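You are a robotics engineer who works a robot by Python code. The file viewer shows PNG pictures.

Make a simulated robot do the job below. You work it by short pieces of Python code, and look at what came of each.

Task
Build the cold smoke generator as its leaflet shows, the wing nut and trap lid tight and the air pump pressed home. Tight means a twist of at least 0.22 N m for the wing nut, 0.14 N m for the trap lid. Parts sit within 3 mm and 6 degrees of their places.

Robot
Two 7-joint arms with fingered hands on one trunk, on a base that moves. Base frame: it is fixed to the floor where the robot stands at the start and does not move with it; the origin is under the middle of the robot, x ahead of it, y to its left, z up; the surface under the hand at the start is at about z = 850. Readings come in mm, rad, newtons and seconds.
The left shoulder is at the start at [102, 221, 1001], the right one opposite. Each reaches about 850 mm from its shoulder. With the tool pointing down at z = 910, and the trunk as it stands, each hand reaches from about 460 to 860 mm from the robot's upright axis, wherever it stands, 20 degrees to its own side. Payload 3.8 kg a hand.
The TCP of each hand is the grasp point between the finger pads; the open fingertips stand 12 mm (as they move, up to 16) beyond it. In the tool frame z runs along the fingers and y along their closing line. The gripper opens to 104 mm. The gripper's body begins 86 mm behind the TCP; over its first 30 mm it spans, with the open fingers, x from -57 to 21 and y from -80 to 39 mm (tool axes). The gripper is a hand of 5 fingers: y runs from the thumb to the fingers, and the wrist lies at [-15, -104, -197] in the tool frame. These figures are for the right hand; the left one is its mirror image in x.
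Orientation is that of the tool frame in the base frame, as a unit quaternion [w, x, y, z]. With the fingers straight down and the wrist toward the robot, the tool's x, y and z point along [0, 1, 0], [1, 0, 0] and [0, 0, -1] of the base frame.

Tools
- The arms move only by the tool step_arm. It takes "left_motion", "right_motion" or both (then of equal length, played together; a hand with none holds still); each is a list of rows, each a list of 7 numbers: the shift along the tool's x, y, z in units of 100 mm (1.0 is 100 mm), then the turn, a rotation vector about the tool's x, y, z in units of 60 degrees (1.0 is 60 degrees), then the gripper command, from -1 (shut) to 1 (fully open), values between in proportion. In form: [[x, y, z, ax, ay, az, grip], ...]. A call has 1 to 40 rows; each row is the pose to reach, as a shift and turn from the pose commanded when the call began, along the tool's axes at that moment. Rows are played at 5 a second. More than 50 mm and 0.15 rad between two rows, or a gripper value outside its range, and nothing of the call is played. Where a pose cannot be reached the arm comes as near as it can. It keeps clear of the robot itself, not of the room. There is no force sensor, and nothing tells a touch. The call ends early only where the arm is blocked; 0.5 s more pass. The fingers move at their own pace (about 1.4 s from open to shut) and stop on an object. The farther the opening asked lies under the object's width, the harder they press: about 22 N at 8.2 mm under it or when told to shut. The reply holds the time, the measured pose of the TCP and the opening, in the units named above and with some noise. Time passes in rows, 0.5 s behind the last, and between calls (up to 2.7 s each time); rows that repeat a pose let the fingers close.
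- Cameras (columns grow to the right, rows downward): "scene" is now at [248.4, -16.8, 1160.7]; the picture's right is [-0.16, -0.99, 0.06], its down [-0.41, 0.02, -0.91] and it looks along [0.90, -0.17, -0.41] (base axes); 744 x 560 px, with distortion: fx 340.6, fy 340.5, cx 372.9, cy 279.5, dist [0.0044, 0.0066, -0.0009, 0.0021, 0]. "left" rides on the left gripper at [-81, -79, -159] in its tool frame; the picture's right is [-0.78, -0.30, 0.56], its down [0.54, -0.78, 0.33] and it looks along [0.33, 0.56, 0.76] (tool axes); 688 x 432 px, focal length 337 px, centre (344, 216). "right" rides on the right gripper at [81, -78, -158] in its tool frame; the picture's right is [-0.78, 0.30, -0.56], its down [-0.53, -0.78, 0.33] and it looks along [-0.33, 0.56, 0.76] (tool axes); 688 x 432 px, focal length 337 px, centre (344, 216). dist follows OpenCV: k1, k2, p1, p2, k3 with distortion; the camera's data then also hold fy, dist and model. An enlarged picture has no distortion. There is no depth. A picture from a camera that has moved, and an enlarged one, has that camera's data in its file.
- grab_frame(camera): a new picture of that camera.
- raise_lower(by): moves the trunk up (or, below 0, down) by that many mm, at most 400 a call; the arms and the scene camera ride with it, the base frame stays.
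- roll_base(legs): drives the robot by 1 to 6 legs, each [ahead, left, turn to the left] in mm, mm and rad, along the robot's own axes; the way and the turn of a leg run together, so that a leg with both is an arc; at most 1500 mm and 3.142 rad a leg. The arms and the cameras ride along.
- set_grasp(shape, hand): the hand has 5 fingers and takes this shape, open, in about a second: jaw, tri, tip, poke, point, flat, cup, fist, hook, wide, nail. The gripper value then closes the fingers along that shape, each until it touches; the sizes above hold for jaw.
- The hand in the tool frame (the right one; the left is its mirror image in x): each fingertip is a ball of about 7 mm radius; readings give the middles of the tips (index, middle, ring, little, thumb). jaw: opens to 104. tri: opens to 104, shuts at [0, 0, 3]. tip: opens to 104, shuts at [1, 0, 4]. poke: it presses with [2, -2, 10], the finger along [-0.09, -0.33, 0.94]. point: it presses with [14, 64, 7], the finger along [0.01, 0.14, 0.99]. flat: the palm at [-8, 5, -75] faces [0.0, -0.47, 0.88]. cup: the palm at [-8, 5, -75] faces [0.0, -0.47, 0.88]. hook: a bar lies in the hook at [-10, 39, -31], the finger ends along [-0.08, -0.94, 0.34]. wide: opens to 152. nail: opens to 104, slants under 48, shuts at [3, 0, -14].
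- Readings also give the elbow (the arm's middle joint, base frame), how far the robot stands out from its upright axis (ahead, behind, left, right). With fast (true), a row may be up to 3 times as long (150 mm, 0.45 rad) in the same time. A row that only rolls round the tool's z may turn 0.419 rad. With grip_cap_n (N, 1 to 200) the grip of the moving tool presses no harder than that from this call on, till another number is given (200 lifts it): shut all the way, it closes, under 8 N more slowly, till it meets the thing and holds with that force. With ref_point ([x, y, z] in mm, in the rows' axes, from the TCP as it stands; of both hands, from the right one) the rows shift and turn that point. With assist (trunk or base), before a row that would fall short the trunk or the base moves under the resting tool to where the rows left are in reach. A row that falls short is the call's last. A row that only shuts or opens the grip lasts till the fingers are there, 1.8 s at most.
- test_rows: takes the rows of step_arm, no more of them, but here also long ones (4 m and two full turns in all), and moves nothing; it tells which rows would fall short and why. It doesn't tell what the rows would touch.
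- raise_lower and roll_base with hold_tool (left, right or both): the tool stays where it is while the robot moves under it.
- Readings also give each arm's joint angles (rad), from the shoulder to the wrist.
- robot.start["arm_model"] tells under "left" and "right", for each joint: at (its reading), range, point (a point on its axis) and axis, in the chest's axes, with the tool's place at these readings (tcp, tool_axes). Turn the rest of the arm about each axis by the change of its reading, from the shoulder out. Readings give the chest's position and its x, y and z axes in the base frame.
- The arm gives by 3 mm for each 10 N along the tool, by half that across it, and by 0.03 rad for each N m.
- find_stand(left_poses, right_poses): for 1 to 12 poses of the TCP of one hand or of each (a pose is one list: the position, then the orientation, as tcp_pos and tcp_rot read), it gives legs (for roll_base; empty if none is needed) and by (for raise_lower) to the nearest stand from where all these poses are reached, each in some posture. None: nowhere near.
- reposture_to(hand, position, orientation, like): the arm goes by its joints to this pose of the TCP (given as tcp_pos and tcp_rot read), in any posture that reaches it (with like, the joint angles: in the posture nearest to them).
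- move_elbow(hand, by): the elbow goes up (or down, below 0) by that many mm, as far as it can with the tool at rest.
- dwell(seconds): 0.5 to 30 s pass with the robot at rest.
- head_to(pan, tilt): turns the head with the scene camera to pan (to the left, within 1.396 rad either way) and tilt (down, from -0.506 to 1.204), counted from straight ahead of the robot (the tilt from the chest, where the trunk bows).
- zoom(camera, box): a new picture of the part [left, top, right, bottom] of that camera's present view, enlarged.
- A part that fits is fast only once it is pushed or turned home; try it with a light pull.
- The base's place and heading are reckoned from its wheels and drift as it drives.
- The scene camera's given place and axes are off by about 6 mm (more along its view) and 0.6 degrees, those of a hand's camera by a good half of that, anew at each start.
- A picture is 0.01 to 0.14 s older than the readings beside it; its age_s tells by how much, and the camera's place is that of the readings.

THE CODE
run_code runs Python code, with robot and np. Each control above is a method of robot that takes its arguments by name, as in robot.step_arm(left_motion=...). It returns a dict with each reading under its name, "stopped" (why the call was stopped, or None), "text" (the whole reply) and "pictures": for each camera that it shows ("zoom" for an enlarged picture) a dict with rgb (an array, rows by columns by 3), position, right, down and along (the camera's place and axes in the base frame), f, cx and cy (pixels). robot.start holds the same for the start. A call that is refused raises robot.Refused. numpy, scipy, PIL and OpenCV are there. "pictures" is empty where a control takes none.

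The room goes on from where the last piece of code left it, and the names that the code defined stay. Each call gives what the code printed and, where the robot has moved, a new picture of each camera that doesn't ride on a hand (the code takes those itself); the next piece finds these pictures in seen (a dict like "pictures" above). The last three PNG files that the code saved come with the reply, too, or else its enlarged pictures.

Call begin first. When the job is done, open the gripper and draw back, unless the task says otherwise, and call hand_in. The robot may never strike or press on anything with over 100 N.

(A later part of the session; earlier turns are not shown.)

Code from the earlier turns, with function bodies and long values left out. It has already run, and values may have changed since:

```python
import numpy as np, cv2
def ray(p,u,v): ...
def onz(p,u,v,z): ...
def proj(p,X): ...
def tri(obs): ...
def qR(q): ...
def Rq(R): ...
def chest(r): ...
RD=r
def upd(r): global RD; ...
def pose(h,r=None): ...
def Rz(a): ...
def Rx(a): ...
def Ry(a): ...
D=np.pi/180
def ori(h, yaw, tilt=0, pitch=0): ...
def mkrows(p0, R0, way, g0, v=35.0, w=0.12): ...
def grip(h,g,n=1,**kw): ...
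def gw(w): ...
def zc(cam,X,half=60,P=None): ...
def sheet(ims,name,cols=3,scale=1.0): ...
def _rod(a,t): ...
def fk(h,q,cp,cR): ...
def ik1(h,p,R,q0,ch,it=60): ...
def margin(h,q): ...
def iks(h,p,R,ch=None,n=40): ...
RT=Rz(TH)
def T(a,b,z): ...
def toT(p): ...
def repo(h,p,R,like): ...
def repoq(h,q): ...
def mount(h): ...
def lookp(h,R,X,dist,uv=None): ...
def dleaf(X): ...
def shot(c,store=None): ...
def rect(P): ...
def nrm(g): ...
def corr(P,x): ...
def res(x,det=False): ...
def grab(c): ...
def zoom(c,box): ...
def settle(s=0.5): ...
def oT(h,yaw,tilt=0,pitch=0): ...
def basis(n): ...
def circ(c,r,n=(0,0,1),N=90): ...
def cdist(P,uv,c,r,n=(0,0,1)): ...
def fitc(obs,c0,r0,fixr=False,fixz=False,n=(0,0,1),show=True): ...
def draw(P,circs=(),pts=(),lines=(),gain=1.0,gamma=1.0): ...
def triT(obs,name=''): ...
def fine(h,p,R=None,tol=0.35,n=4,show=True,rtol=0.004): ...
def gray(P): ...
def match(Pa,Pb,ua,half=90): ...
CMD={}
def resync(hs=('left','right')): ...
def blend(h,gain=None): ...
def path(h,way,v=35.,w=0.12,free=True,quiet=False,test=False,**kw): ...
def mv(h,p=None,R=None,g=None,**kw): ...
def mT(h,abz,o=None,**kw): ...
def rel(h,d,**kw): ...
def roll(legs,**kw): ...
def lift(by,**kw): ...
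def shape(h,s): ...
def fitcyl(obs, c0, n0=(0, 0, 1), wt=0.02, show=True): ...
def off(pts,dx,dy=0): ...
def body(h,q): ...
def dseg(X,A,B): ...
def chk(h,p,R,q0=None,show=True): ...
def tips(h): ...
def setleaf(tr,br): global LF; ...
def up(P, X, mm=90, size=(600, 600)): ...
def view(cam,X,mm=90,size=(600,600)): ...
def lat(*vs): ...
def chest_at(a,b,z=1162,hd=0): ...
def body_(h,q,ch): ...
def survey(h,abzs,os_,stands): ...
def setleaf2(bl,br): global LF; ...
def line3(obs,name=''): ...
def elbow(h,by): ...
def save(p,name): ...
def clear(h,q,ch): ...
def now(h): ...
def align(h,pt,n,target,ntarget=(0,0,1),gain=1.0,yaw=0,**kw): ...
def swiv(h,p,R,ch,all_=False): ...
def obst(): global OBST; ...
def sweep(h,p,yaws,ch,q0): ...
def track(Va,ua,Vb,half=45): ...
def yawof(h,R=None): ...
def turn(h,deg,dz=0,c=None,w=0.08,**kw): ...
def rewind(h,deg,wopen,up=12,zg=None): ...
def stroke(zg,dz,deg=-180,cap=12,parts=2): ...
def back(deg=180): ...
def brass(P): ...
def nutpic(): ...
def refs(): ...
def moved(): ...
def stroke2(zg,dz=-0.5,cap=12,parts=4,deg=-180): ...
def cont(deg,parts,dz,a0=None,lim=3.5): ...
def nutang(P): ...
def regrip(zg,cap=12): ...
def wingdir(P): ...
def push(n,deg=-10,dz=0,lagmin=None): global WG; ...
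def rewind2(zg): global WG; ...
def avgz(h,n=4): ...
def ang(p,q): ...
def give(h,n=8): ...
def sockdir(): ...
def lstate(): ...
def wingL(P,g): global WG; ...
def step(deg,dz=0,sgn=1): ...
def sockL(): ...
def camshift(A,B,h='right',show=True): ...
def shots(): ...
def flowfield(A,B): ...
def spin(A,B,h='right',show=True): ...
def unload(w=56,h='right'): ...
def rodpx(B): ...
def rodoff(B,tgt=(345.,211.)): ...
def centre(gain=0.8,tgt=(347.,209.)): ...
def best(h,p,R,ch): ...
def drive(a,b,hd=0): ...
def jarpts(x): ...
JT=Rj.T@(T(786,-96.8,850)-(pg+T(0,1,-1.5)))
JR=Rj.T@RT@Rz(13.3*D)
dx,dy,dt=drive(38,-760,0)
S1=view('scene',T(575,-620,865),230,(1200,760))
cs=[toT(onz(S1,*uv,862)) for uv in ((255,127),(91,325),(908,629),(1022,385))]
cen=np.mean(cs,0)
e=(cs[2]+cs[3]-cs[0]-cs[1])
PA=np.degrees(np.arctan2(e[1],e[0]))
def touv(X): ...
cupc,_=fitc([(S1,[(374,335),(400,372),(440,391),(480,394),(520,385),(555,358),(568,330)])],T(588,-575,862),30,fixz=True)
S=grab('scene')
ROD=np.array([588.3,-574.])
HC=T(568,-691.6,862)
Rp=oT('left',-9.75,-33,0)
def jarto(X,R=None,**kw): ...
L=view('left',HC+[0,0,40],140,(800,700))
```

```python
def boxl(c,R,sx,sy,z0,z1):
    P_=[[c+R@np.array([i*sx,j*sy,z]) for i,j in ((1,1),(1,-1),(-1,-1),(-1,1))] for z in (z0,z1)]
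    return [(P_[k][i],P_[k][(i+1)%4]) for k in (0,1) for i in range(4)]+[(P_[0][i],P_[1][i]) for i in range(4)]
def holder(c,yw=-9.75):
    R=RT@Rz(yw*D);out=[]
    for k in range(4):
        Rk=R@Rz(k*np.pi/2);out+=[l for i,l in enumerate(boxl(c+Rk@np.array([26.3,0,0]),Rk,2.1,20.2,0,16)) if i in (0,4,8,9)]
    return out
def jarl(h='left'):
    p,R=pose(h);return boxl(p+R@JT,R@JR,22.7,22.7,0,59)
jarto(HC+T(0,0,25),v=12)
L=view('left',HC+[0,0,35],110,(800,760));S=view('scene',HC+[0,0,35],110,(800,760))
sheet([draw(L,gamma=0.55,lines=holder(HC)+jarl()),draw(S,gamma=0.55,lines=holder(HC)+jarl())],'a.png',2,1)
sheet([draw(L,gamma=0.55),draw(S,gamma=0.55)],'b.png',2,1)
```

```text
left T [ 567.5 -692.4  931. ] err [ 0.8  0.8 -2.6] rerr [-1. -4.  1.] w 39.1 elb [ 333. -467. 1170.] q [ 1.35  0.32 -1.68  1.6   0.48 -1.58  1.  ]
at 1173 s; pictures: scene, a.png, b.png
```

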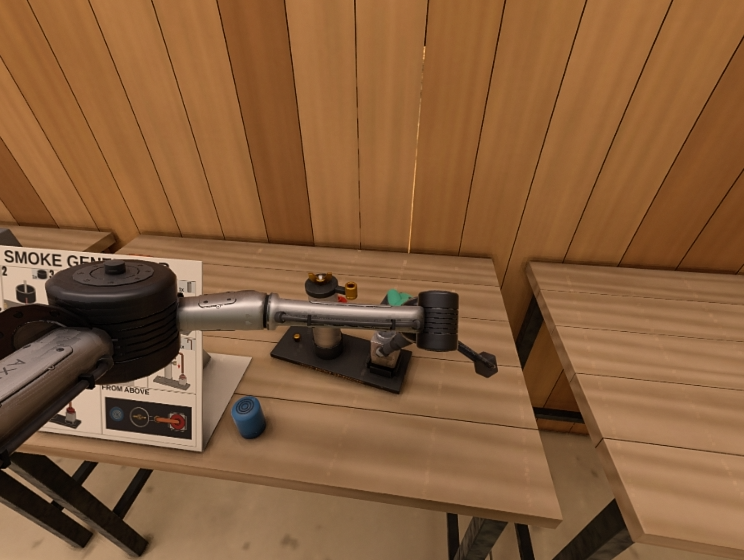

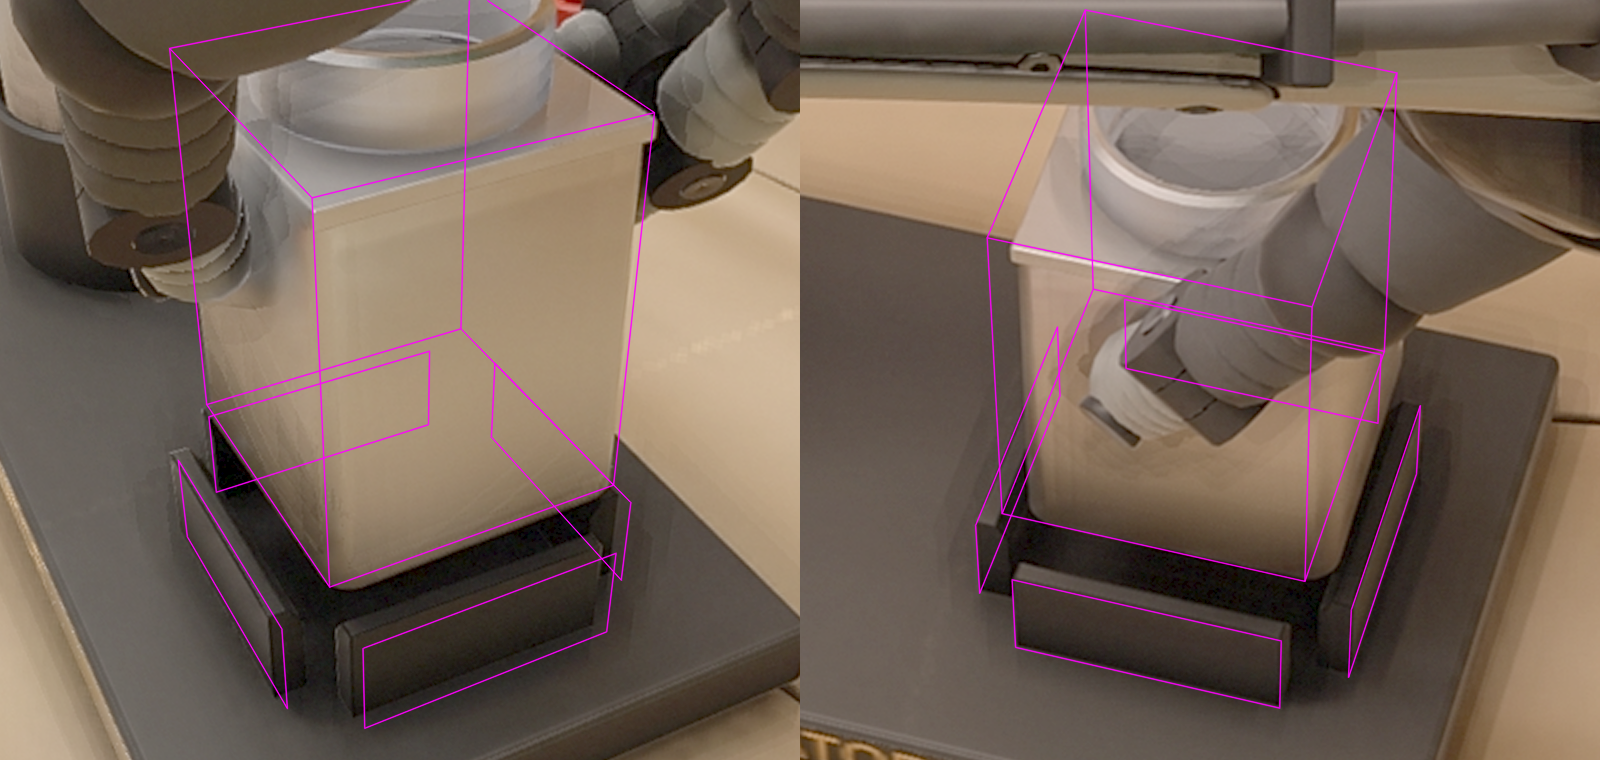

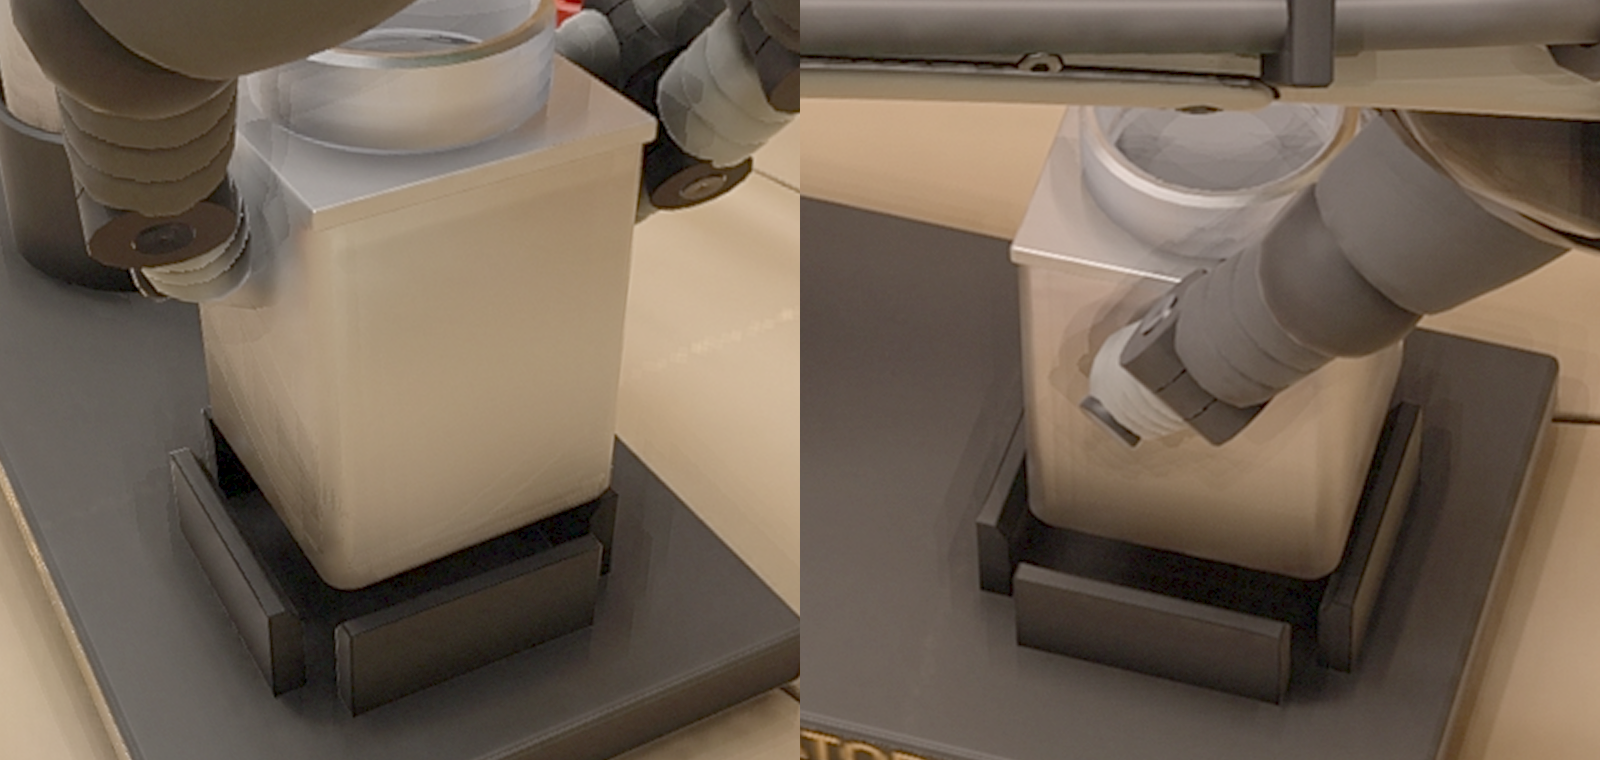

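```python
def relsolve(obs,X):
    A=[];b=[]
    for P,d in obs:
        Jp=np.stack([(proj(P,(X+e)[None])[0]-proj(P,(X-e)[None])[0])/2 for e in np.eye(3)],1);A.append(Jp);b.append(d)
    A=np.vstack(A);b=np.concatenate(b);x=np.linalg.lstsq(A,b,rcond=None)[0];print('offset T',toT(x).round(1),'res',(A@x-b).round(1));return x
d=relsolve([(L,np.array([14.,22])),(S,np.array([25.,12]))],HC+[0,0,20])
p,R=pose('left');jb=p+R@JT+d;print('jar bottom rel. holder',toT(jb-HC).round(1))
mv('left',CMD['left'][0]+np.r_[(HC-jb)[:2],882-jb[2]],v=4,free=False)
L=view('left',HC+[0,0,25],90,(800,760));S=view('scene',HC+[0,0,25],90,(800,760))
sheet([draw(L,gamma=0.5),draw(S,gamma=0.5)],'b.png',2,1)
```

```text
offset T [-0.2 -3.7 -1.8] res [-0.4  0.6 -0.  -0.6]
jar bottom rel. holder [ 0.8 -3.  20.6]
left T [ 567.2 -688.3  931.1] err [ 1.1  1.8 -1.4] rerr [ 4. -1.  2.] w 39.1 elb [ 331. -462. 1172.] q [ 1.35  0.34 -1.68  1.61  0.48 -1.58  1.  ]
at 1173 s; pictures: scene, b.png
```

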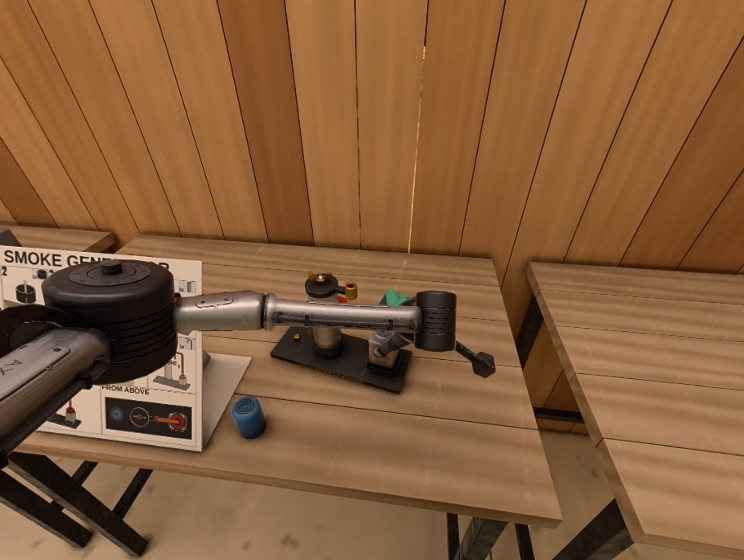

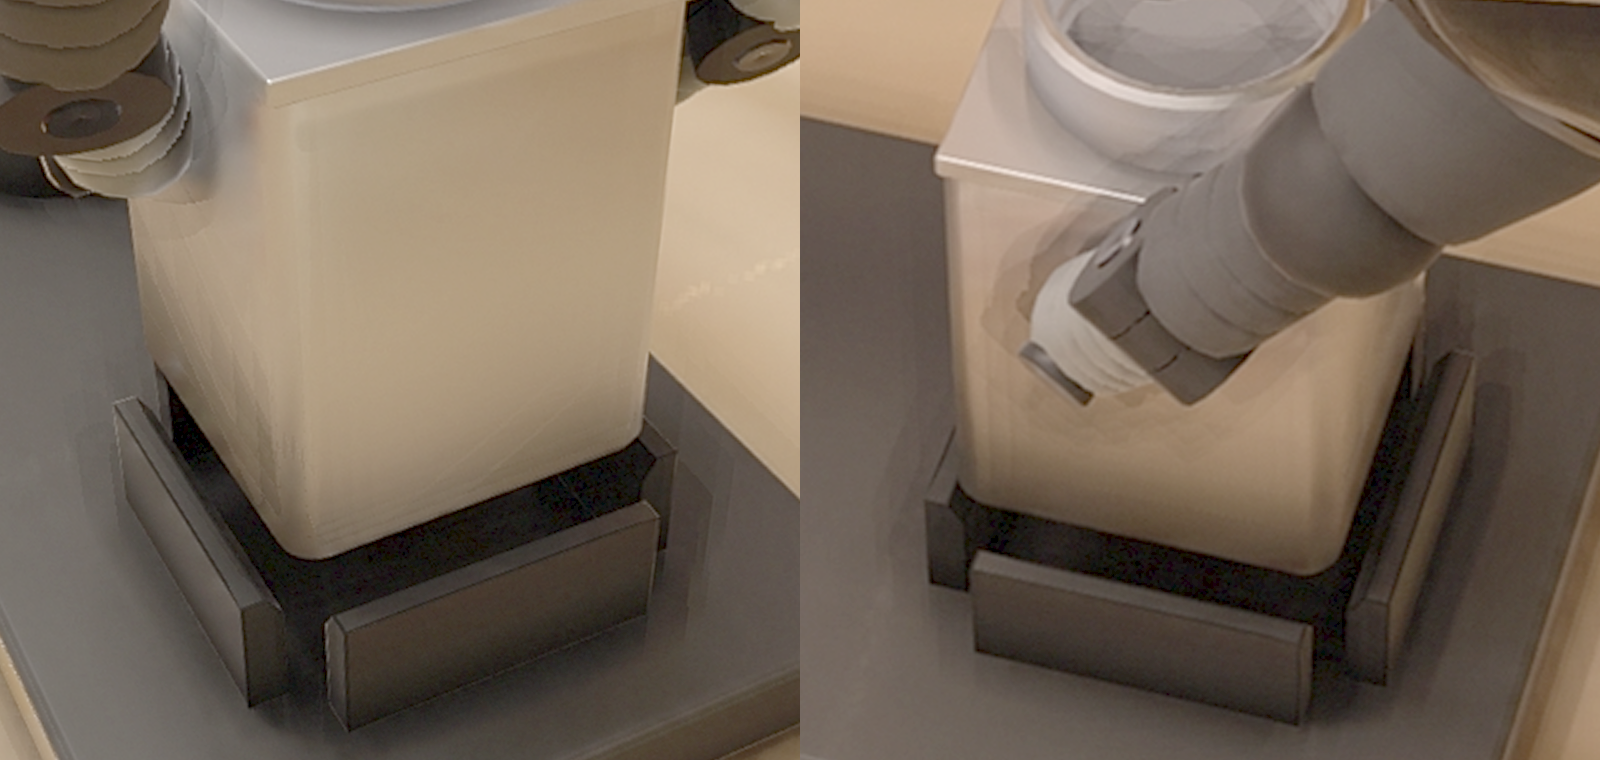

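```python
rel('left',(0,-0.4,-9),v=3,free=False)
L=view('left',HC+[0,0,25],90,(700,660));S=view('scene',HC+[0,0,25],90,(700,660))
sheet([draw(L,gamma=0.5),draw(S,gamma=0.5)],'b.png',2,1);print(RD['left_fingertips'],RD['left_gripper_width'])
```

```text
left T [ 567.8 -689.1  923.4] err [ 1.6  1.3 -0.1] rerr [-0. -3. -0.] w 39.1 elb [ 332. -465. 1167.] q [ 1.34  0.33 -1.68  1.59  0.47 -1.57  1.01]
[[-9.6, 27.0, 4.3], [8.7, 26.4, 3.6], [25.3, -4.0, -65.8], [35.9, -6.4, -71.2], [-0.6, -28.8, 3.3]] 39.1
at 1175 s; pictures: scene, b.png
```

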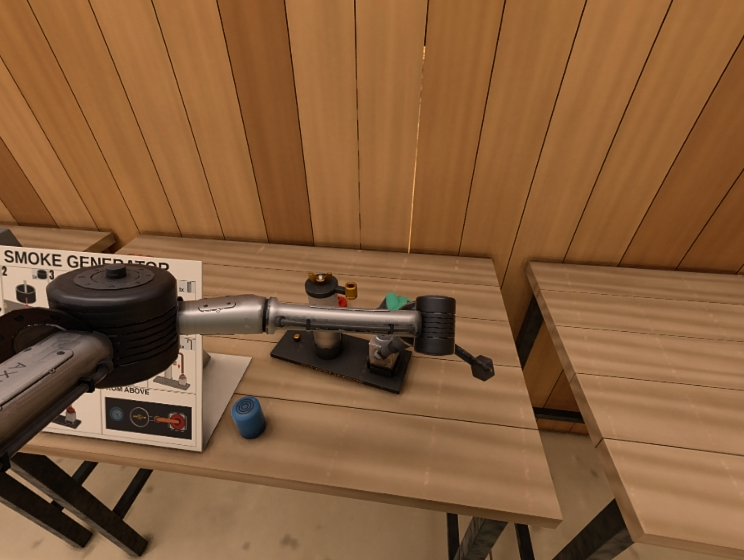

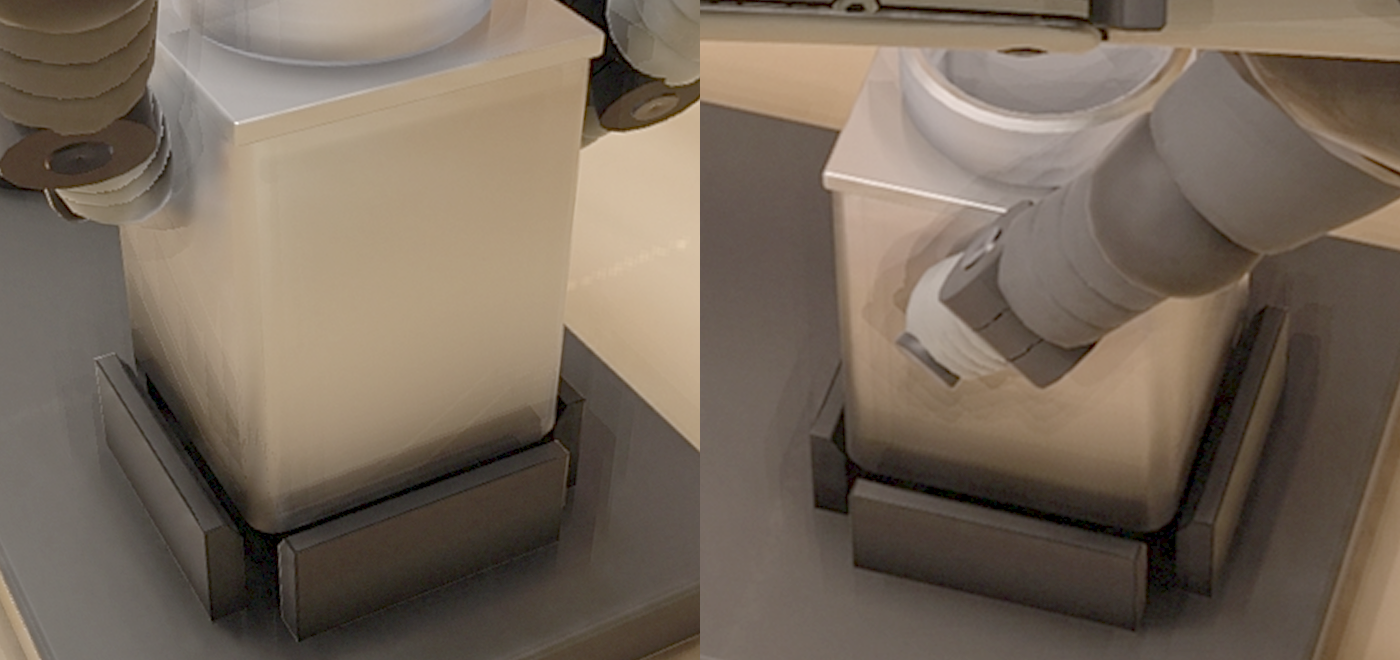

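```python
Sp=view('scene',HC+[0,0,25],90,(700,660));ims=[]
for dz in (-5,-4,-3):
    rel('left',(-0.2,0,dz),v=3,free=False)
    S=view('scene',HC+[0,0,25],90,(700,660));print('jar corner',match(Sp,S,np.array([125.,180.]),35)-[125,180],'wall',match(Sp,S,np.array([470.,600.]),35)-[470,600],RD['left_fingertips'][0],RD['left_fingertips'][4]);ims.append(S)
L=view('left',HC+[0,0,25],90,(700,660))
sheet([draw(L,gamma=0.5),draw(S,gamma=0.5)],'b.png',2,1)
```

```text
left T [ 566.3 -690.8  918.2] err [ 0.3 -0.4 -0.3] rerr [-0. -3. -0.] w 39.1 elb [ 332. -468. 1161.] q [ 1.33  0.32 -1.69  1.58  0.46 -1.56  1.01]
jar corner [ 9.583 27.183] wall [-0.404 -0.25 ] [-9.6, 27.0, 4.3] [-0.6, -28.8, 3.3]
left T [ 566.5 -691.8  913.4] err [ 0.7 -1.3 -1.1] rerr [-0. -3. -0.] w 39.1 elb [ 328. -465. 1165.] q [ 1.32  0.32 -1.69  1.58  0.46 -1.56  1.02]
jar corner [ 7.607 53.04 ] wall [-0.103  2.68 ] [-9.6, 27.0, 4.3] [-0.6, -28.8, 3.3]
left T [ 565.9 -690.2  910.2] err [ 0.4  0.3 -1.3] rerr [-0. -3. -0.] w 39.1 elb [ 330. -468. 1161.] q [ 1.32  0.32 -1.69  1.57  0.45 -1.56  1.02]
jar corner [10.001 67.263] wall [0.649 4.153] [-9.6, 27.0, 4.3] [-0.6, -28.8, 3.3]
at 1177 s; pictures: scene, b.png
```

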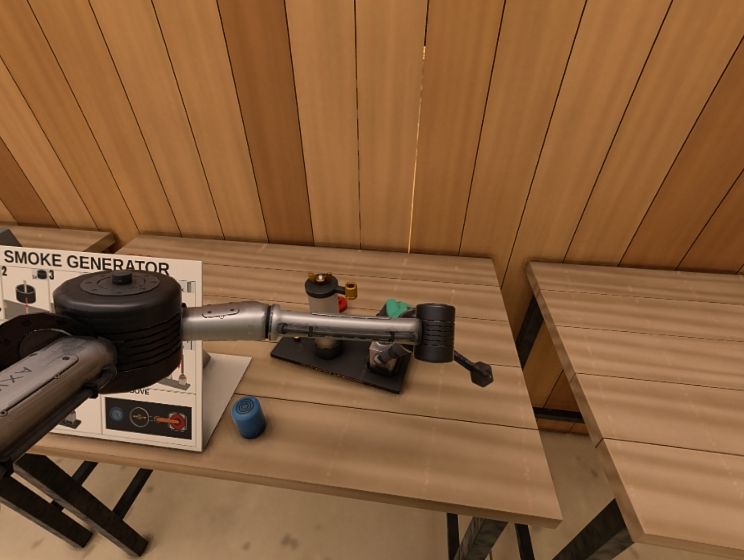

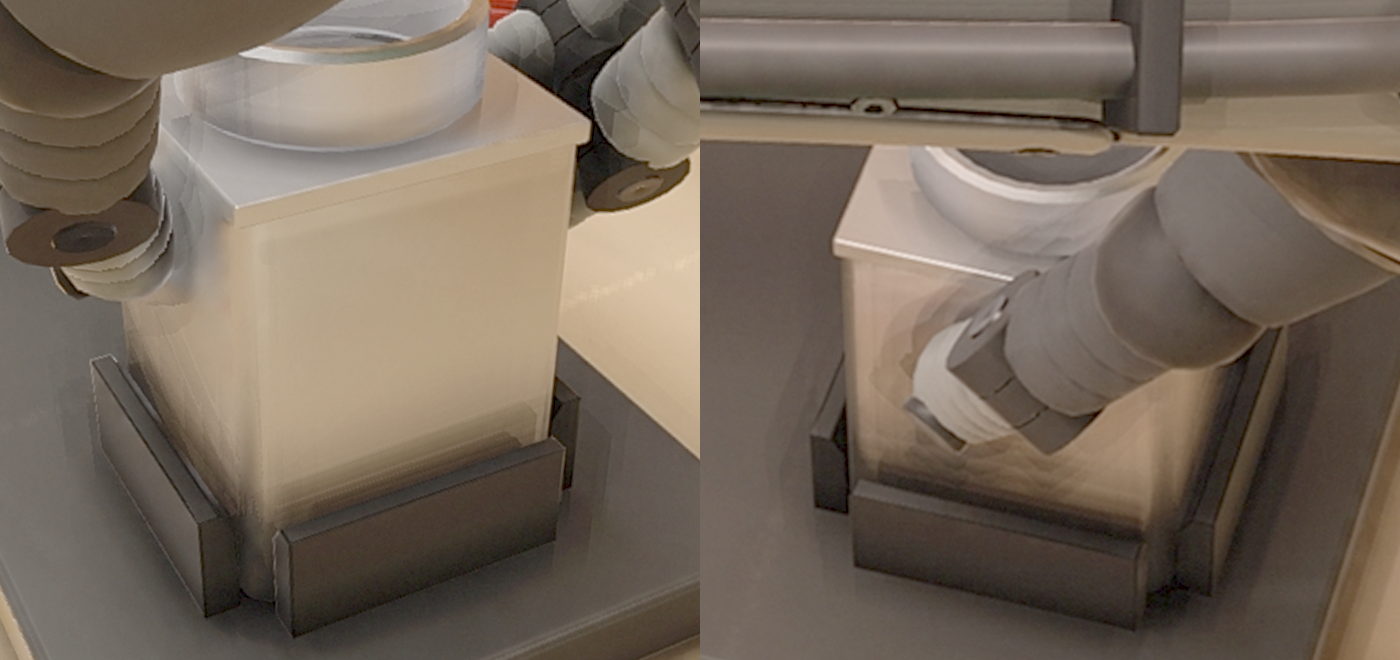

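```python
Sp=view('scene',HC+[0,0,25],90,(700,660))
rel('left',(0,0,-2),v=2,free=False)
S=view('scene',HC+[0,0,25],90,(700,660));print('jar corner',match(Sp,S,np.array([140.,250.]),35)-[140,250])
grip('left',gw(50));grip('left',gw(72))
S=view('scene',HC+[0,0,25],90,(700,660));print('jar corner',match(Sp,S,np.array([140.,250.]),35)-[140,250])
rel('left',(0,-10,50),v=12);rel('left',(0,-20,60),v=20);now('left')
L=view('left',HC+[0,0,35],110,(700,660));S=view('scene',HC+[0,0,35],110,(700,660))
sheet([draw(L,gamma=0.5),draw(S,gamma=0.5)],'b.png',2,1)
```

```text
left T [ 566.8 -690.6  910.7] err [ 1.2 -0.1  1.2] rerr [-0. -3. -0.] w 39.1 elb [ 330. -470. 1161.] q [ 1.32  0.32 -1.69  1.57  0.45 -1.55  1.02]
jar corner [-1.704  3.918]
left w 50.1 [[-9.1, 31.9, 4.6], [8.1, 33.4, 3.8], [24.5, -6.9, -59.1], [36.4, -8.0, -66.0], [-0.9, -32.9, 2.4]] [754.0, -479.7, 910.2]
left w 71.3 [[-8.3, 42.7, 4.3], [7.0, 42.5, 3.8], [24.9, -6.3, -55.2], [36.3, -7.6, -61.8], [0.3, -43.5, 2.5]] [754.0, -479.6, 910.3]
jar corner [-1.043  4.463]
left T [ 566.8 -699.9  960.3] err [1.2 0.5 0.8] rerr [-0. -3. -0.] w 71.7 elb [ 338. -469. 1185.] q [ 1.39  0.32 -1.64  1.62  0.52 -1.63  0.98]
left T [ 565.9 -720.  1020.2] err [0.1 0.4 0.5] rerr [-0. -2. -0.] w 71.7 elb [ 349. -484. 1207.] q [ 1.48  0.27 -1.57  1.63  0.61 -1.72  0.92]
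   clear ((109, 'elbow'), (72, 'tips', 'sock'))
at 1182 s; pictures: scene, b.png
```

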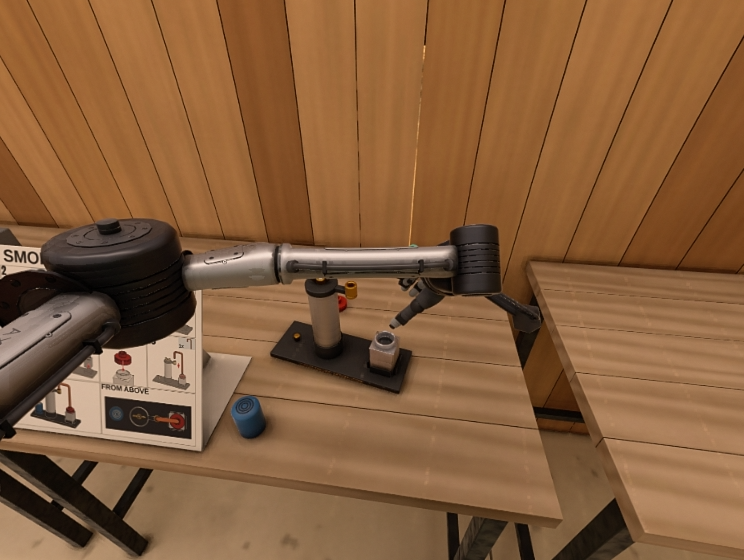

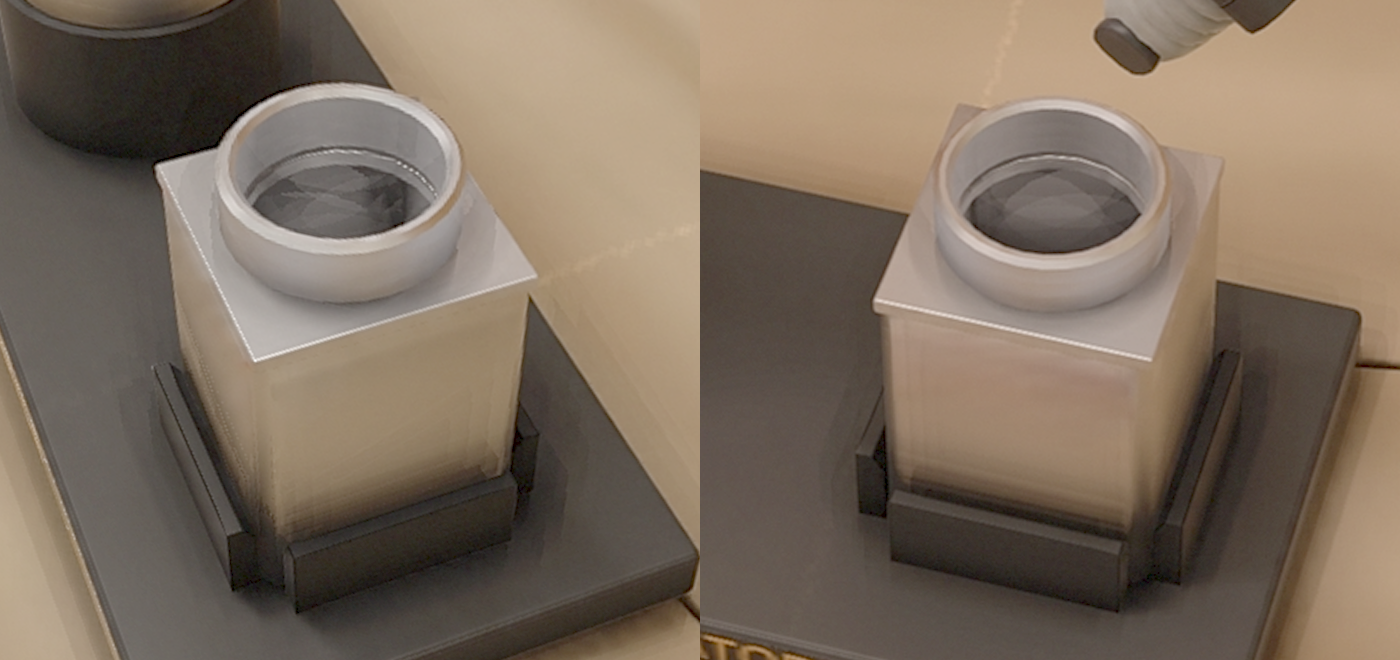

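```python
for P,uv in ((L,dict(a=(155,165),b=(254,361),c=(538,276))),(S,dict(a=(173,301),b=(452,359),c=(524,157),d=(256,104)))):
    print([toT(onz(P,*v,921)).round(1) for v in uv.values()])
jarto(HC+T(0,-30,200),v=25);jarto(HC+T(20,60,350),oT('left',-35,-20,0),v=30);now('left')
mT('left',(600,-500,1340),(-40,0,0));now('left')
dx,dy,dt=drive(92,-600,0);print(dx,dy,dt)
roll([[0,dy,0],[dx,0,dt]]);now('left');now('right')
upd(robot.head_to(pan=0,tilt=0.6))
S1=view('scene',T(620,-610,865),260,(1200,800))
save(draw(S1,gamma=0.5),'a.png')
```

```text
[array([ 548.9, -662.6,  921. ]), array([ 541.3, -707.7,  921. ]), array([ 586.5, -715.9,  921. ])]
[array([ 550.2, -665.1,  921. ]), array([ 543. , -710.5,  921. ]), array([ 588. , -718.3,  921. ]), array([ 595.2, -672.8,  921. ])]
left T [ 567.6 -721.4 1107.3] err [ 0.9  1.8 -1.3] rerr [-0. -4. -0.] w 71.7 elb [ 346. -486. 1249.] q [ 1.6   0.26 -1.46  1.62  0.71 -1.82  0.83]
left T [ 592.7 -624.  1254.8] err [ 0.5 -0.2 -3. ] rerr [-3. -0.  2.] w 71.7 elb [ 300. -378. 1284.] q [ 1.7   0.64 -1.09  1.64  1.17 -1.56  0.17]
   clear ((178, 'elbow'), (197, 'tips', 'rod'))
left T [ 601.7 -499.5 1341.7] err [1.7 0.5 1.7] rerr [-2.  1.  1.] w 71.7 elb [ 289. -369. 1320.] q [ 1.82  0.67 -0.9   1.07  1.51 -1.71 -0.27]
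   clear ((211, 'elbow'), (284, 'tips', 'rod'))
57.25606471516486 155.60527990373237 -0.016000000000000014
robot T [  90.25  -605.186    0.323] [632.0, 393.0, 457.0, 519.0]
   clear ((172, 'elbow'), (352, 'tips', 'rod'))
   clear ((481, 'tips'), (410, 'tips', 'sock'))
at 1192 s; pictures: scene, a.png
```

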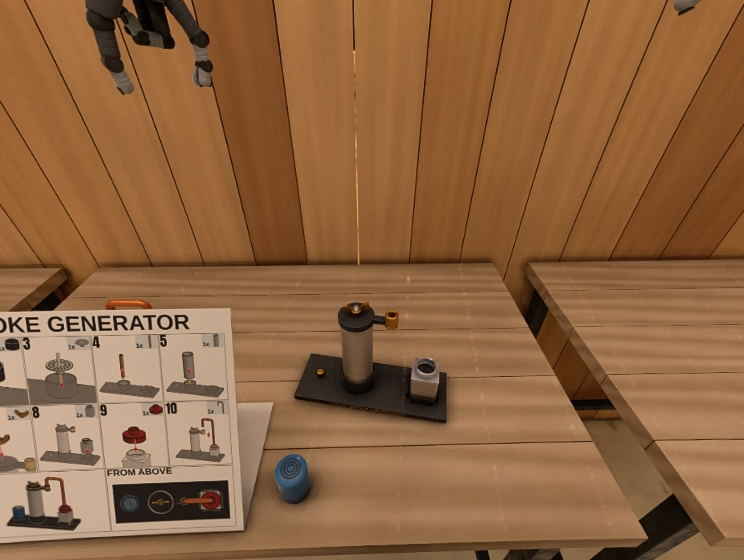

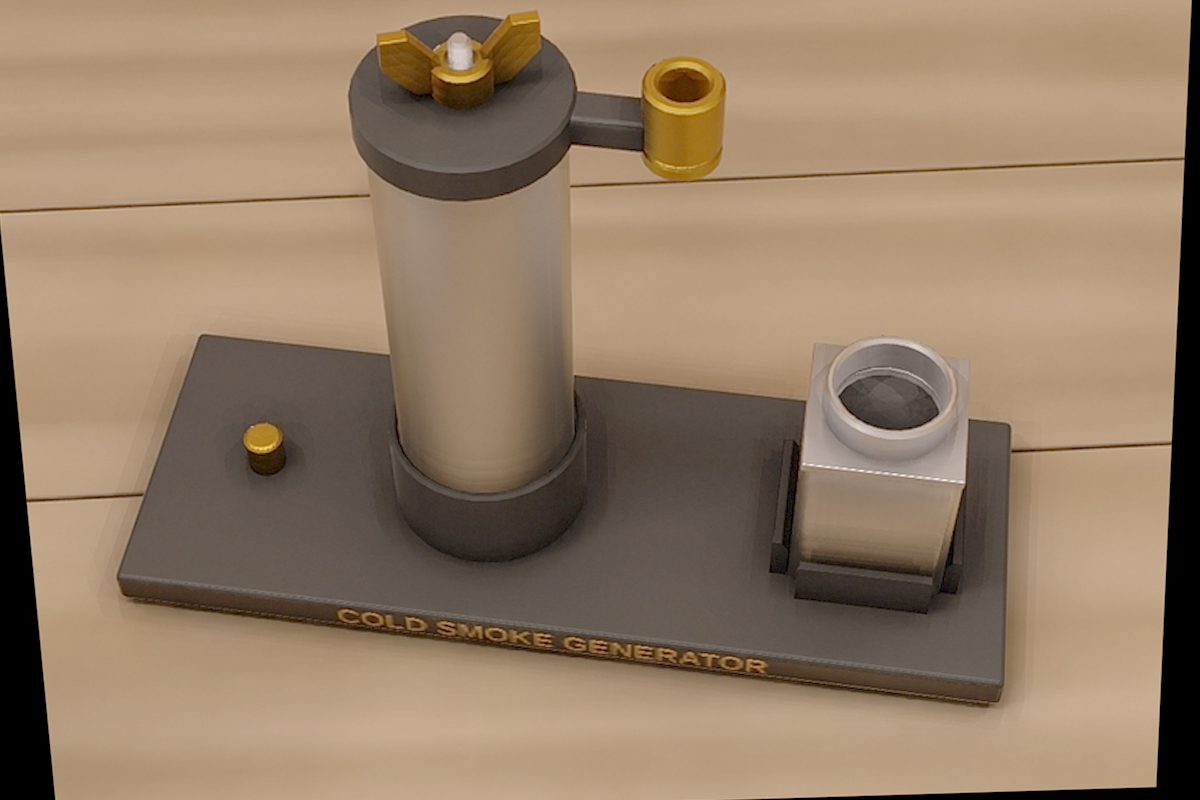

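```python
def plate(P,uvs):
    global cen,PA,ROD,HC,NIP
    cs=[toT(onz(P,*uv,862)) for uv in uvs];cen=np.mean(cs,0);e=(cs[2]+cs[3]-cs[0]-cs[1]);PA=np.degrees(np.arctan2(e[1],e[0]))
    u=np.array([np.cos(PA*D),np.sin(PA*D),0]);ROD=(cen-28.6*u)[:2];HC=T(*(cen+90.8*u));NIP=T(*(cen-100*u));obst()
    print('plate',cen.round(1),'dir %.2f'%PA,'size %.1f %.1f'%(np.linalg.norm(e)/2,np.linalg.norm(cs[0]+cs[3]-cs[1]-cs[2])/2),'rod',ROD.round(1),'holder',toT(HC).round(1),'nip',toT(NIP).round(1))
plate(S1,((200,334),(116,575),(1003,686),(1011,424)))
jc=np.mean([toT(onz(S1,*uv,921)) for uv in ((814,344),(801,464),(965,482),(969,360))],0);print('jar',jc,'rodtip',toT(onz(S1,459,37,1049.5)),'sock',toT(onz(S1,684,83,1043)))
S=grab('scene');br=toT(onz(S,244,531,853));tr=toT(onz(S,231,309,1130));print(br,tr);setleaf(tr[:2],br[:2])
shape('right','tri');grip('right',gw(72))
for p in ((700,-720,1200),(735,-590,1080),(735,-570,950),(735,-570,862)): chk('right',T(*p),oT('right',75))
mT('right',(690,-740,1220),(70,));now('right')
mT('right',(735,-610,1060),(75,));now('right')
LC=T(735,-570,860);V1=view('right',LC,90,(700,700));save(draw(V1,gamma=0.7),'a.png')
```

```text
plate [ 583.1 -601.4  862. ] dir -99.82 size 269.9 98.6 rod [ 587.9 -573.2] holder [ 567.6 -690.8  862. ] nip [ 600.1 -502.8  862. ]
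jar [ 568.793 -691.764  921.   ] rodtip [ 587.739 -574.375 1049.5  ] sock [ 576.762 -629.497 1043.   ]
[ 355.983 -430.168  853.   ] [ 489.059 -435.159 1130.   ]
right w 70.1 [[9.0, 42.7, 3.5], [-8.5, 41.8, 3.3], [-24.7, -6.5, -54.7], [-36.7, -6.8, -62.0], [-0.3, -42.4, 3.1]] [789.8, -605.8, 1429.6]
ik True [ 1.55  0.32 -0.78  0.84  1.48 -1.66 -0.82] m 0.35 elb [ 399. -898. 1256.] wr [ 687. -825. 1397.] leaf (321, 'tips') {'tube': (202, 'tips'), 'rod': (204, 'tips'), 'sock': (193, 'tips')}
ik True [ 1.55 -0.09 -0.86  0.3   1.41 -1.35 -1.02] m 0.26 elb [ 404. -776. 1254.] wr [ 722. -695. 1277.] leaf (249, 'cam') {'tube': (121, 'tips'), 'rod': (137, 'tips'), 'sock': (127, 'tips')}
ik False [ 1.41 -0.21 -0.93  0.07  1.48 -1.14 -1.22] m 0.03 elb [ 392. -739. 1214.] wr [ 708. -674. 1144.] leaf (200, 'cam') {'tube': (52, 'cam'), 'rod': (52, 'cam'), 'sock': (42, 'cam')}
ik False [ 1.15 -0.05 -1.    0.44  1.41 -1.03 -1.1 ] m 0.35 elb [ 380. -784. 1135.] wr [ 678. -672. 1053.] leaf (205, 'cam') {'tube': (-10, 'cam'), 'rod': (17, 'cam'), 'sock': (-32, 'cam')}
right T [ 692.3 -741.4 1219.3] err [ 2.3 -1.4 -0.7] rerr [-4.  6.  0.] w 71.3 elb [ 396. -917. 1253.] q [ 1.54  0.38 -0.72  0.94  1.44 -1.7  -0.71]
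   clear ((348, 'tips'), (213, 'tips', 'sock'))
right T [ 734.  -608.4 1059.9] err [-1.   1.6 -0.1] rerr [-2. -1. -3.] w 71.3 elb [ 408. -806. 1220.] q [ 1.44  0.01 -0.8   0.51  1.32 -1.37 -0.96]
   clear ((253, 'cam'), (116, 'tips', 'tube'))
at 1198 s; pictures: scene, a.png
```

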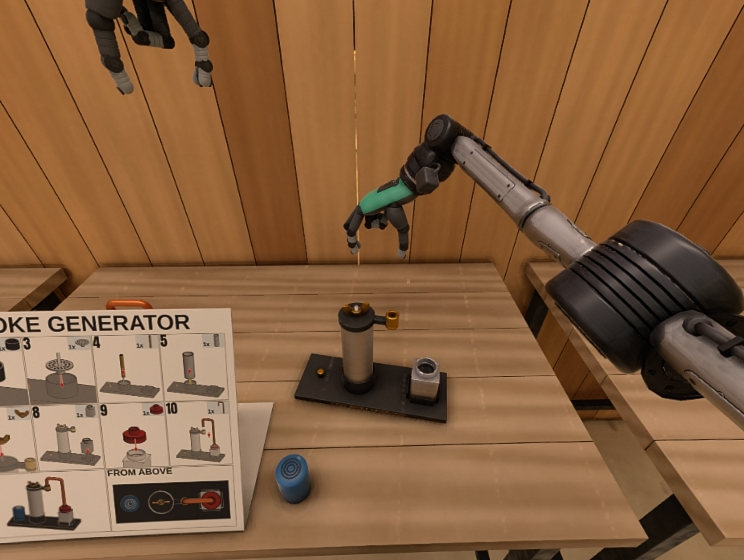

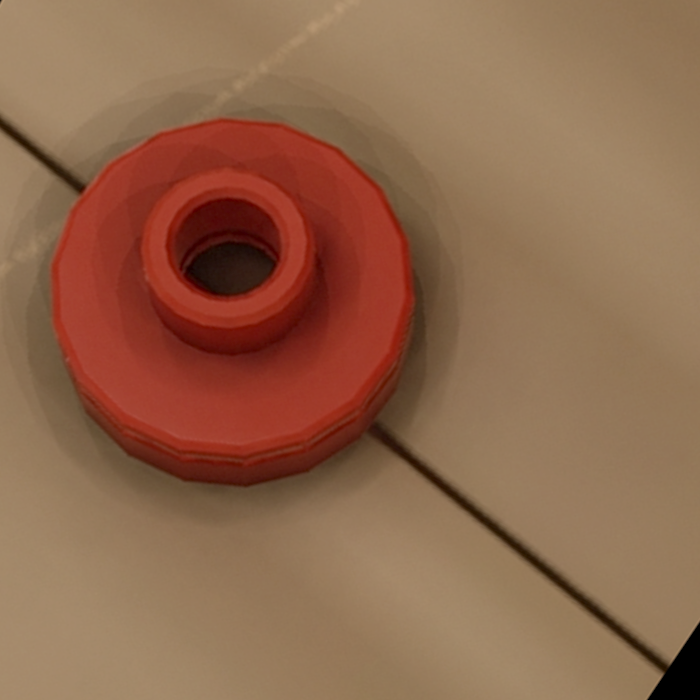

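```python
top=[(53,295),(83,195),(175,127),(235,119),(345,160),(405,240),(414,300),(350,418),(245,457),(130,420),(70,360)]
for z in (862,864,866): c,r=fitc([(V1,top)],T(727,-553,z),23,fixz=True)
cb,_=fitc([(V1,[(100,430),(140,462),(190,481),(250,486),(310,469),(365,432)])],T(727,-553,850),23,fixz=True)
for z in (872,874,876,878): fitc([(V1,[(142,250),(170,192),(230,169),(290,192),(316,250),(290,305),(230,327),(168,305)])],T(727,-553,z),11,fixz=True)
pl=T(727,-553,862)
for st in ((90,-605,1250,0),(90,-605,1180,0),(90,-605,1120,0),(100,-560,1250,12),(100,-560,1200,12),(100,-520,1250,18)):
    for o in ((90,0,0),(100,0,0),(110,0,0),(100,-10,0)):
        r_=[best('right',pl+[0,0,dz],oT('right',*o),chest_at(*st)) for dz in (0,100,230)]
        if r_[0]: print(st,o,[None if b is None else (b[0][2],b[1]) for b in r_],r_[0][0][3])
```

```text
circle T [ 730.93 -553.3   862.  ] dia 46.53 rms 0.34
circle T [ 730.4  -553.91  864.  ] dia 46.27 rms 0.34
circle T [ 729.86 -554.52  866.  ] dia 46.01 rms 0.33
circle T [ 730.86 -553.05  850.  ] dia 47.19 rms 0.05
circle T [ 731.48 -552.56  872.  ] dia 21.72 rms 0.08
circle T [ 730.92 -553.19  874.  ] dia 21.60 rms 0.08
circle T [ 730.37 -553.82  876.  ] dia 21.47 rms 0.08
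circle T [ 729.81 -554.45  878.  ] dia 21.35 rms 0.08
(90, -605, 1120, 0) (90, 0, 0) [((21, 'cam', 'tube'), 21), ((69, 'cam', 'sock'), 64), None] [ 1.57 -0.06 -1.18  0.45  1.72 -1.3  -1.18]
(90, -605, 1120, 0) (100, -10, 0) [((16, 'cam', 'sock'), 16), ((51, 'cam', 'sock'), 51), None] [ 1.52  0.07 -1.19  0.71  1.69 -1.24 -1.3 ]
(100, -560, 1250, 12) (90, 0, 0) [((21, 'cam', 'tube'), 21), ((69, 'cam', 'sock'), 60), ((117, 'tips', 'tube'), 117)] [ 1.21  0.27 -1.18  0.52  1.78 -1.14 -1.35]
(100, -560, 1250, 12) (100, -10, 0) [((16, 'cam', 'sock'), 11), ((51, 'cam', 'sock'), 51), ((120, 'tips', 'tube'), 117)] [ 1.16  0.38 -1.18  0.74  1.75 -1.07 -1.49]
(100, -560, 1200, 12) (90, 0, 0) [((21, 'cam', 'tube'), -3), ((69, 'cam', 'sock'), 34), ((117, 'tips', 'tube'), 104)] [ 1.26  0.43 -1.18  0.84  1.74 -1.17 -1.15]
(100, -560, 1200, 12) (100, 0, 0) [((40, 'cam', 'sock'), 6), ((80, 'cam', 'sock'), 42), ((120, 'tips', 'tube'), 120)] [ 1.31  0.32 -1.17  0.63  1.78 -1.3  -1.4 ]
(100, -560, 1200, 12) (100, -10, 0) [((16, 'cam', 'sock'), -3), ((51, 'cam', 'sock'), 29), ((120, 'tips', 'tube'), 101)] [ 1.23  0.5  -1.17  0.98  1.72 -1.11 -1.32]
(100, -520, 1250, 18) (90, 0, 0) [((21, 'cam', 'tube'), -6), ((69, 'cam', 'sock'), 37), ((117, 'tips', 'tube'), 104)] [ 1.1   0.62 -1.15  0.88  1.81 -1.11 -1.26]
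(100, -520, 1250, 18) (100, 0, 0) [((40, 'cam', 'sock'), 4), ((80, 'cam', 'sock'), 42), ((120, 'tips', 'tube'), 116)] [ 1.15  0.51 -1.15  0.68  1.84 -1.25 -1.49]
(100, -520, 1250, 18) (100, -10, 0) [((16, 'cam', 'sock'), -6), ((51, 'cam', 'sock'), 33), ((120, 'tips', 'tube'), 106)] [ 1.06  0.68 -1.14  1.01  1.79 -1.04 -1.44]
at 1198 s; pictures: none, as the robot has not moved
```

```python
pl=T(730.9,-553.2,860.5)
for st in ((100,-565,1200,12),(100,-585,1200,12),(100,-565,1180,10),(100,-565,1210,14)):
    for o in ((100,0,0),(95,8,0)):
        r_=[best('right',pl+[0,0,dz],oT('right',*o),chest_at(*st)) for dz in (0,100,230)]
        if r_[0]: print(st,o,[None if b is None else (b[0][2],b[1]) for b in r_],r_[0][0][3])
    for ps in (40,0,-35):
        b=best('right',HC+[0,0,70],oT('right',ps),chest_at(*st));print('   jar',ps,None if b is None else (b[0][2],b[1],b[0][3]))
```

```text
(100, -565, 1200, 12) (100, 0, 0) [((44, 'cam', 'sock'), 12), ((81, 'cam', 'sock'), 46), ((123, 'tips', 'tube'), 119)] [ 1.28  0.25 -0.99  0.54  1.62 -1.35 -1.43]
   jar 40 ((14, 'palm', 'sock'), 14, array([ 1.16,  1.4 , -1.27,  2.24,  1.12, -0.87,  0.45]))
   jar 0 ((29, 'palm', 'sock'), 29, array([ 1.26,  1.25, -1.39,  2.33,  0.71, -1.36,  1.38]))
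   jar -35 ((19, 'palm', 'sock'), 19, array([ 1.32,  1.  , -1.43,  2.22,  0.74, -1.83,  1.95]))
(100, -585, 1200, 12) (100, 0, 0) [((44, 'cam', 'sock'), 22), ((81, 'cam', 'sock'), 54), ((123, 'tips', 'tube'), 123)] [ 1.34  0.2  -1.17  0.45  1.78 -1.3  -1.45]
   jar 40 ((14, 'palm', 'sock'), 14, array([ 1.18,  1.34, -1.28,  2.23,  1.07, -0.91,  0.51]))
   jar 0 ((29, 'palm', 'sock'), 29, array([ 1.28,  1.17, -1.4 ,  2.31,  0.7 , -1.4 ,  1.41]))
   jar -35 ((19, 'palm', 'sock'), 19, array([ 1.33,  0.93, -1.44,  2.19,  0.74, -1.87,  1.98]))
(100, -565, 1180, 10) (100, 0, 0) [((44, 'cam', 'sock'), 8), ((81, 'cam', 'sock'), 41), ((123, 'tips', 'tube'), 120)] [ 1.37  0.25 -1.17  0.58  1.78 -1.33 -1.39]
   jar 40 ((14, 'palm', 'sock'), 14, array([ 1.22,  1.36, -1.24,  2.24,  1.17, -0.93,  0.43]))
   jar 0 ((29, 'palm', 'sock'), 29, array([ 1.33,  1.21, -1.37,  2.34,  0.77, -1.4 ,  1.35]))
   jar -35 ((19, 'palm', 'sock'), 19, array([ 1.38,  0.96, -1.41,  2.23,  0.78, -1.87,  1.93]))
(100, -565, 1210, 14) (100, 0, 0) [((44, 'cam', 'sock'), 11), ((81, 'cam', 'sock'), 44), ((123, 'tips', 'tube'), 122)] [ 1.29  0.33 -1.16  0.59  1.79 -1.29 -1.42]
   jar 40 ((14, 'palm', 'sock'), 14, array([ 1.13,  1.45, -1.28,  2.25,  1.09, -0.83,  0.48]))
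   jar 0 ((29, 'palm', 'sock'), 29, array([ 1.23,  1.29, -1.4 ,  2.34,  0.68, -1.33,  1.41]))
   jar -35 ((19, 'palm', 'sock'), 19, array([ 1.29,  1.04, -1.44,  2.23,  0.72, -1.82,  1.97]))
at 1198 s; pictures: none, as the robot has not moved
```

```python
mT('right',(700,-760,1230),(80,));now('right')
dx,dy,dt=drive(100,-565,12);print(dx,dy,dt)
roll([[dx*0.5,dy,0],[0,0,dt]])
dx,dy,dt=drive(100,-565,12);print(dx,dy,dt)
lift(-50);now('left');now('right')
S=grab('scene');print(toT(pose('right')[0]),toT(pose('left')[0]))
S1=view('scene',T(620,-610,865),260,(1200,800))
save(draw(S1,gamma=0.5),'a.png')
```

```text
right T [ 700.8 -760.7 1232.7] err [ 0.8 -0.7  2.7] rerr [ 2. -0. -4.] w 71.3 elb [ 400. -891. 1286.] q [ 1.66  0.3  -0.7   0.63  1.44 -1.78 -1.01]
   clear ((371, 'tips'), (234, 'tips', 'sock'))
10.180888084315885 40.063181684062634 0.20343951023931955
robot T [  91.874 -561.096    0.527] [674.0, 390.0, 457.0, 358.0]
7.133166675184998 -5.512562389184975 -0.0005604897606804604
chest [  91.477 -563.912 1204.9  ] [0.8613, 0.501, -0.085] [-276.0, 180.0]
   clear ((143, 'elbow'), (412, 'tips', 'tube'))
   clear ((260, 'tips'), (168, 'elbow', 'sock'))
[ 724.138 -592.34  1183.4  ] [ 599.485 -200.773 1289.9  ]
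at 1203 s; pictures: scene, a.png
```

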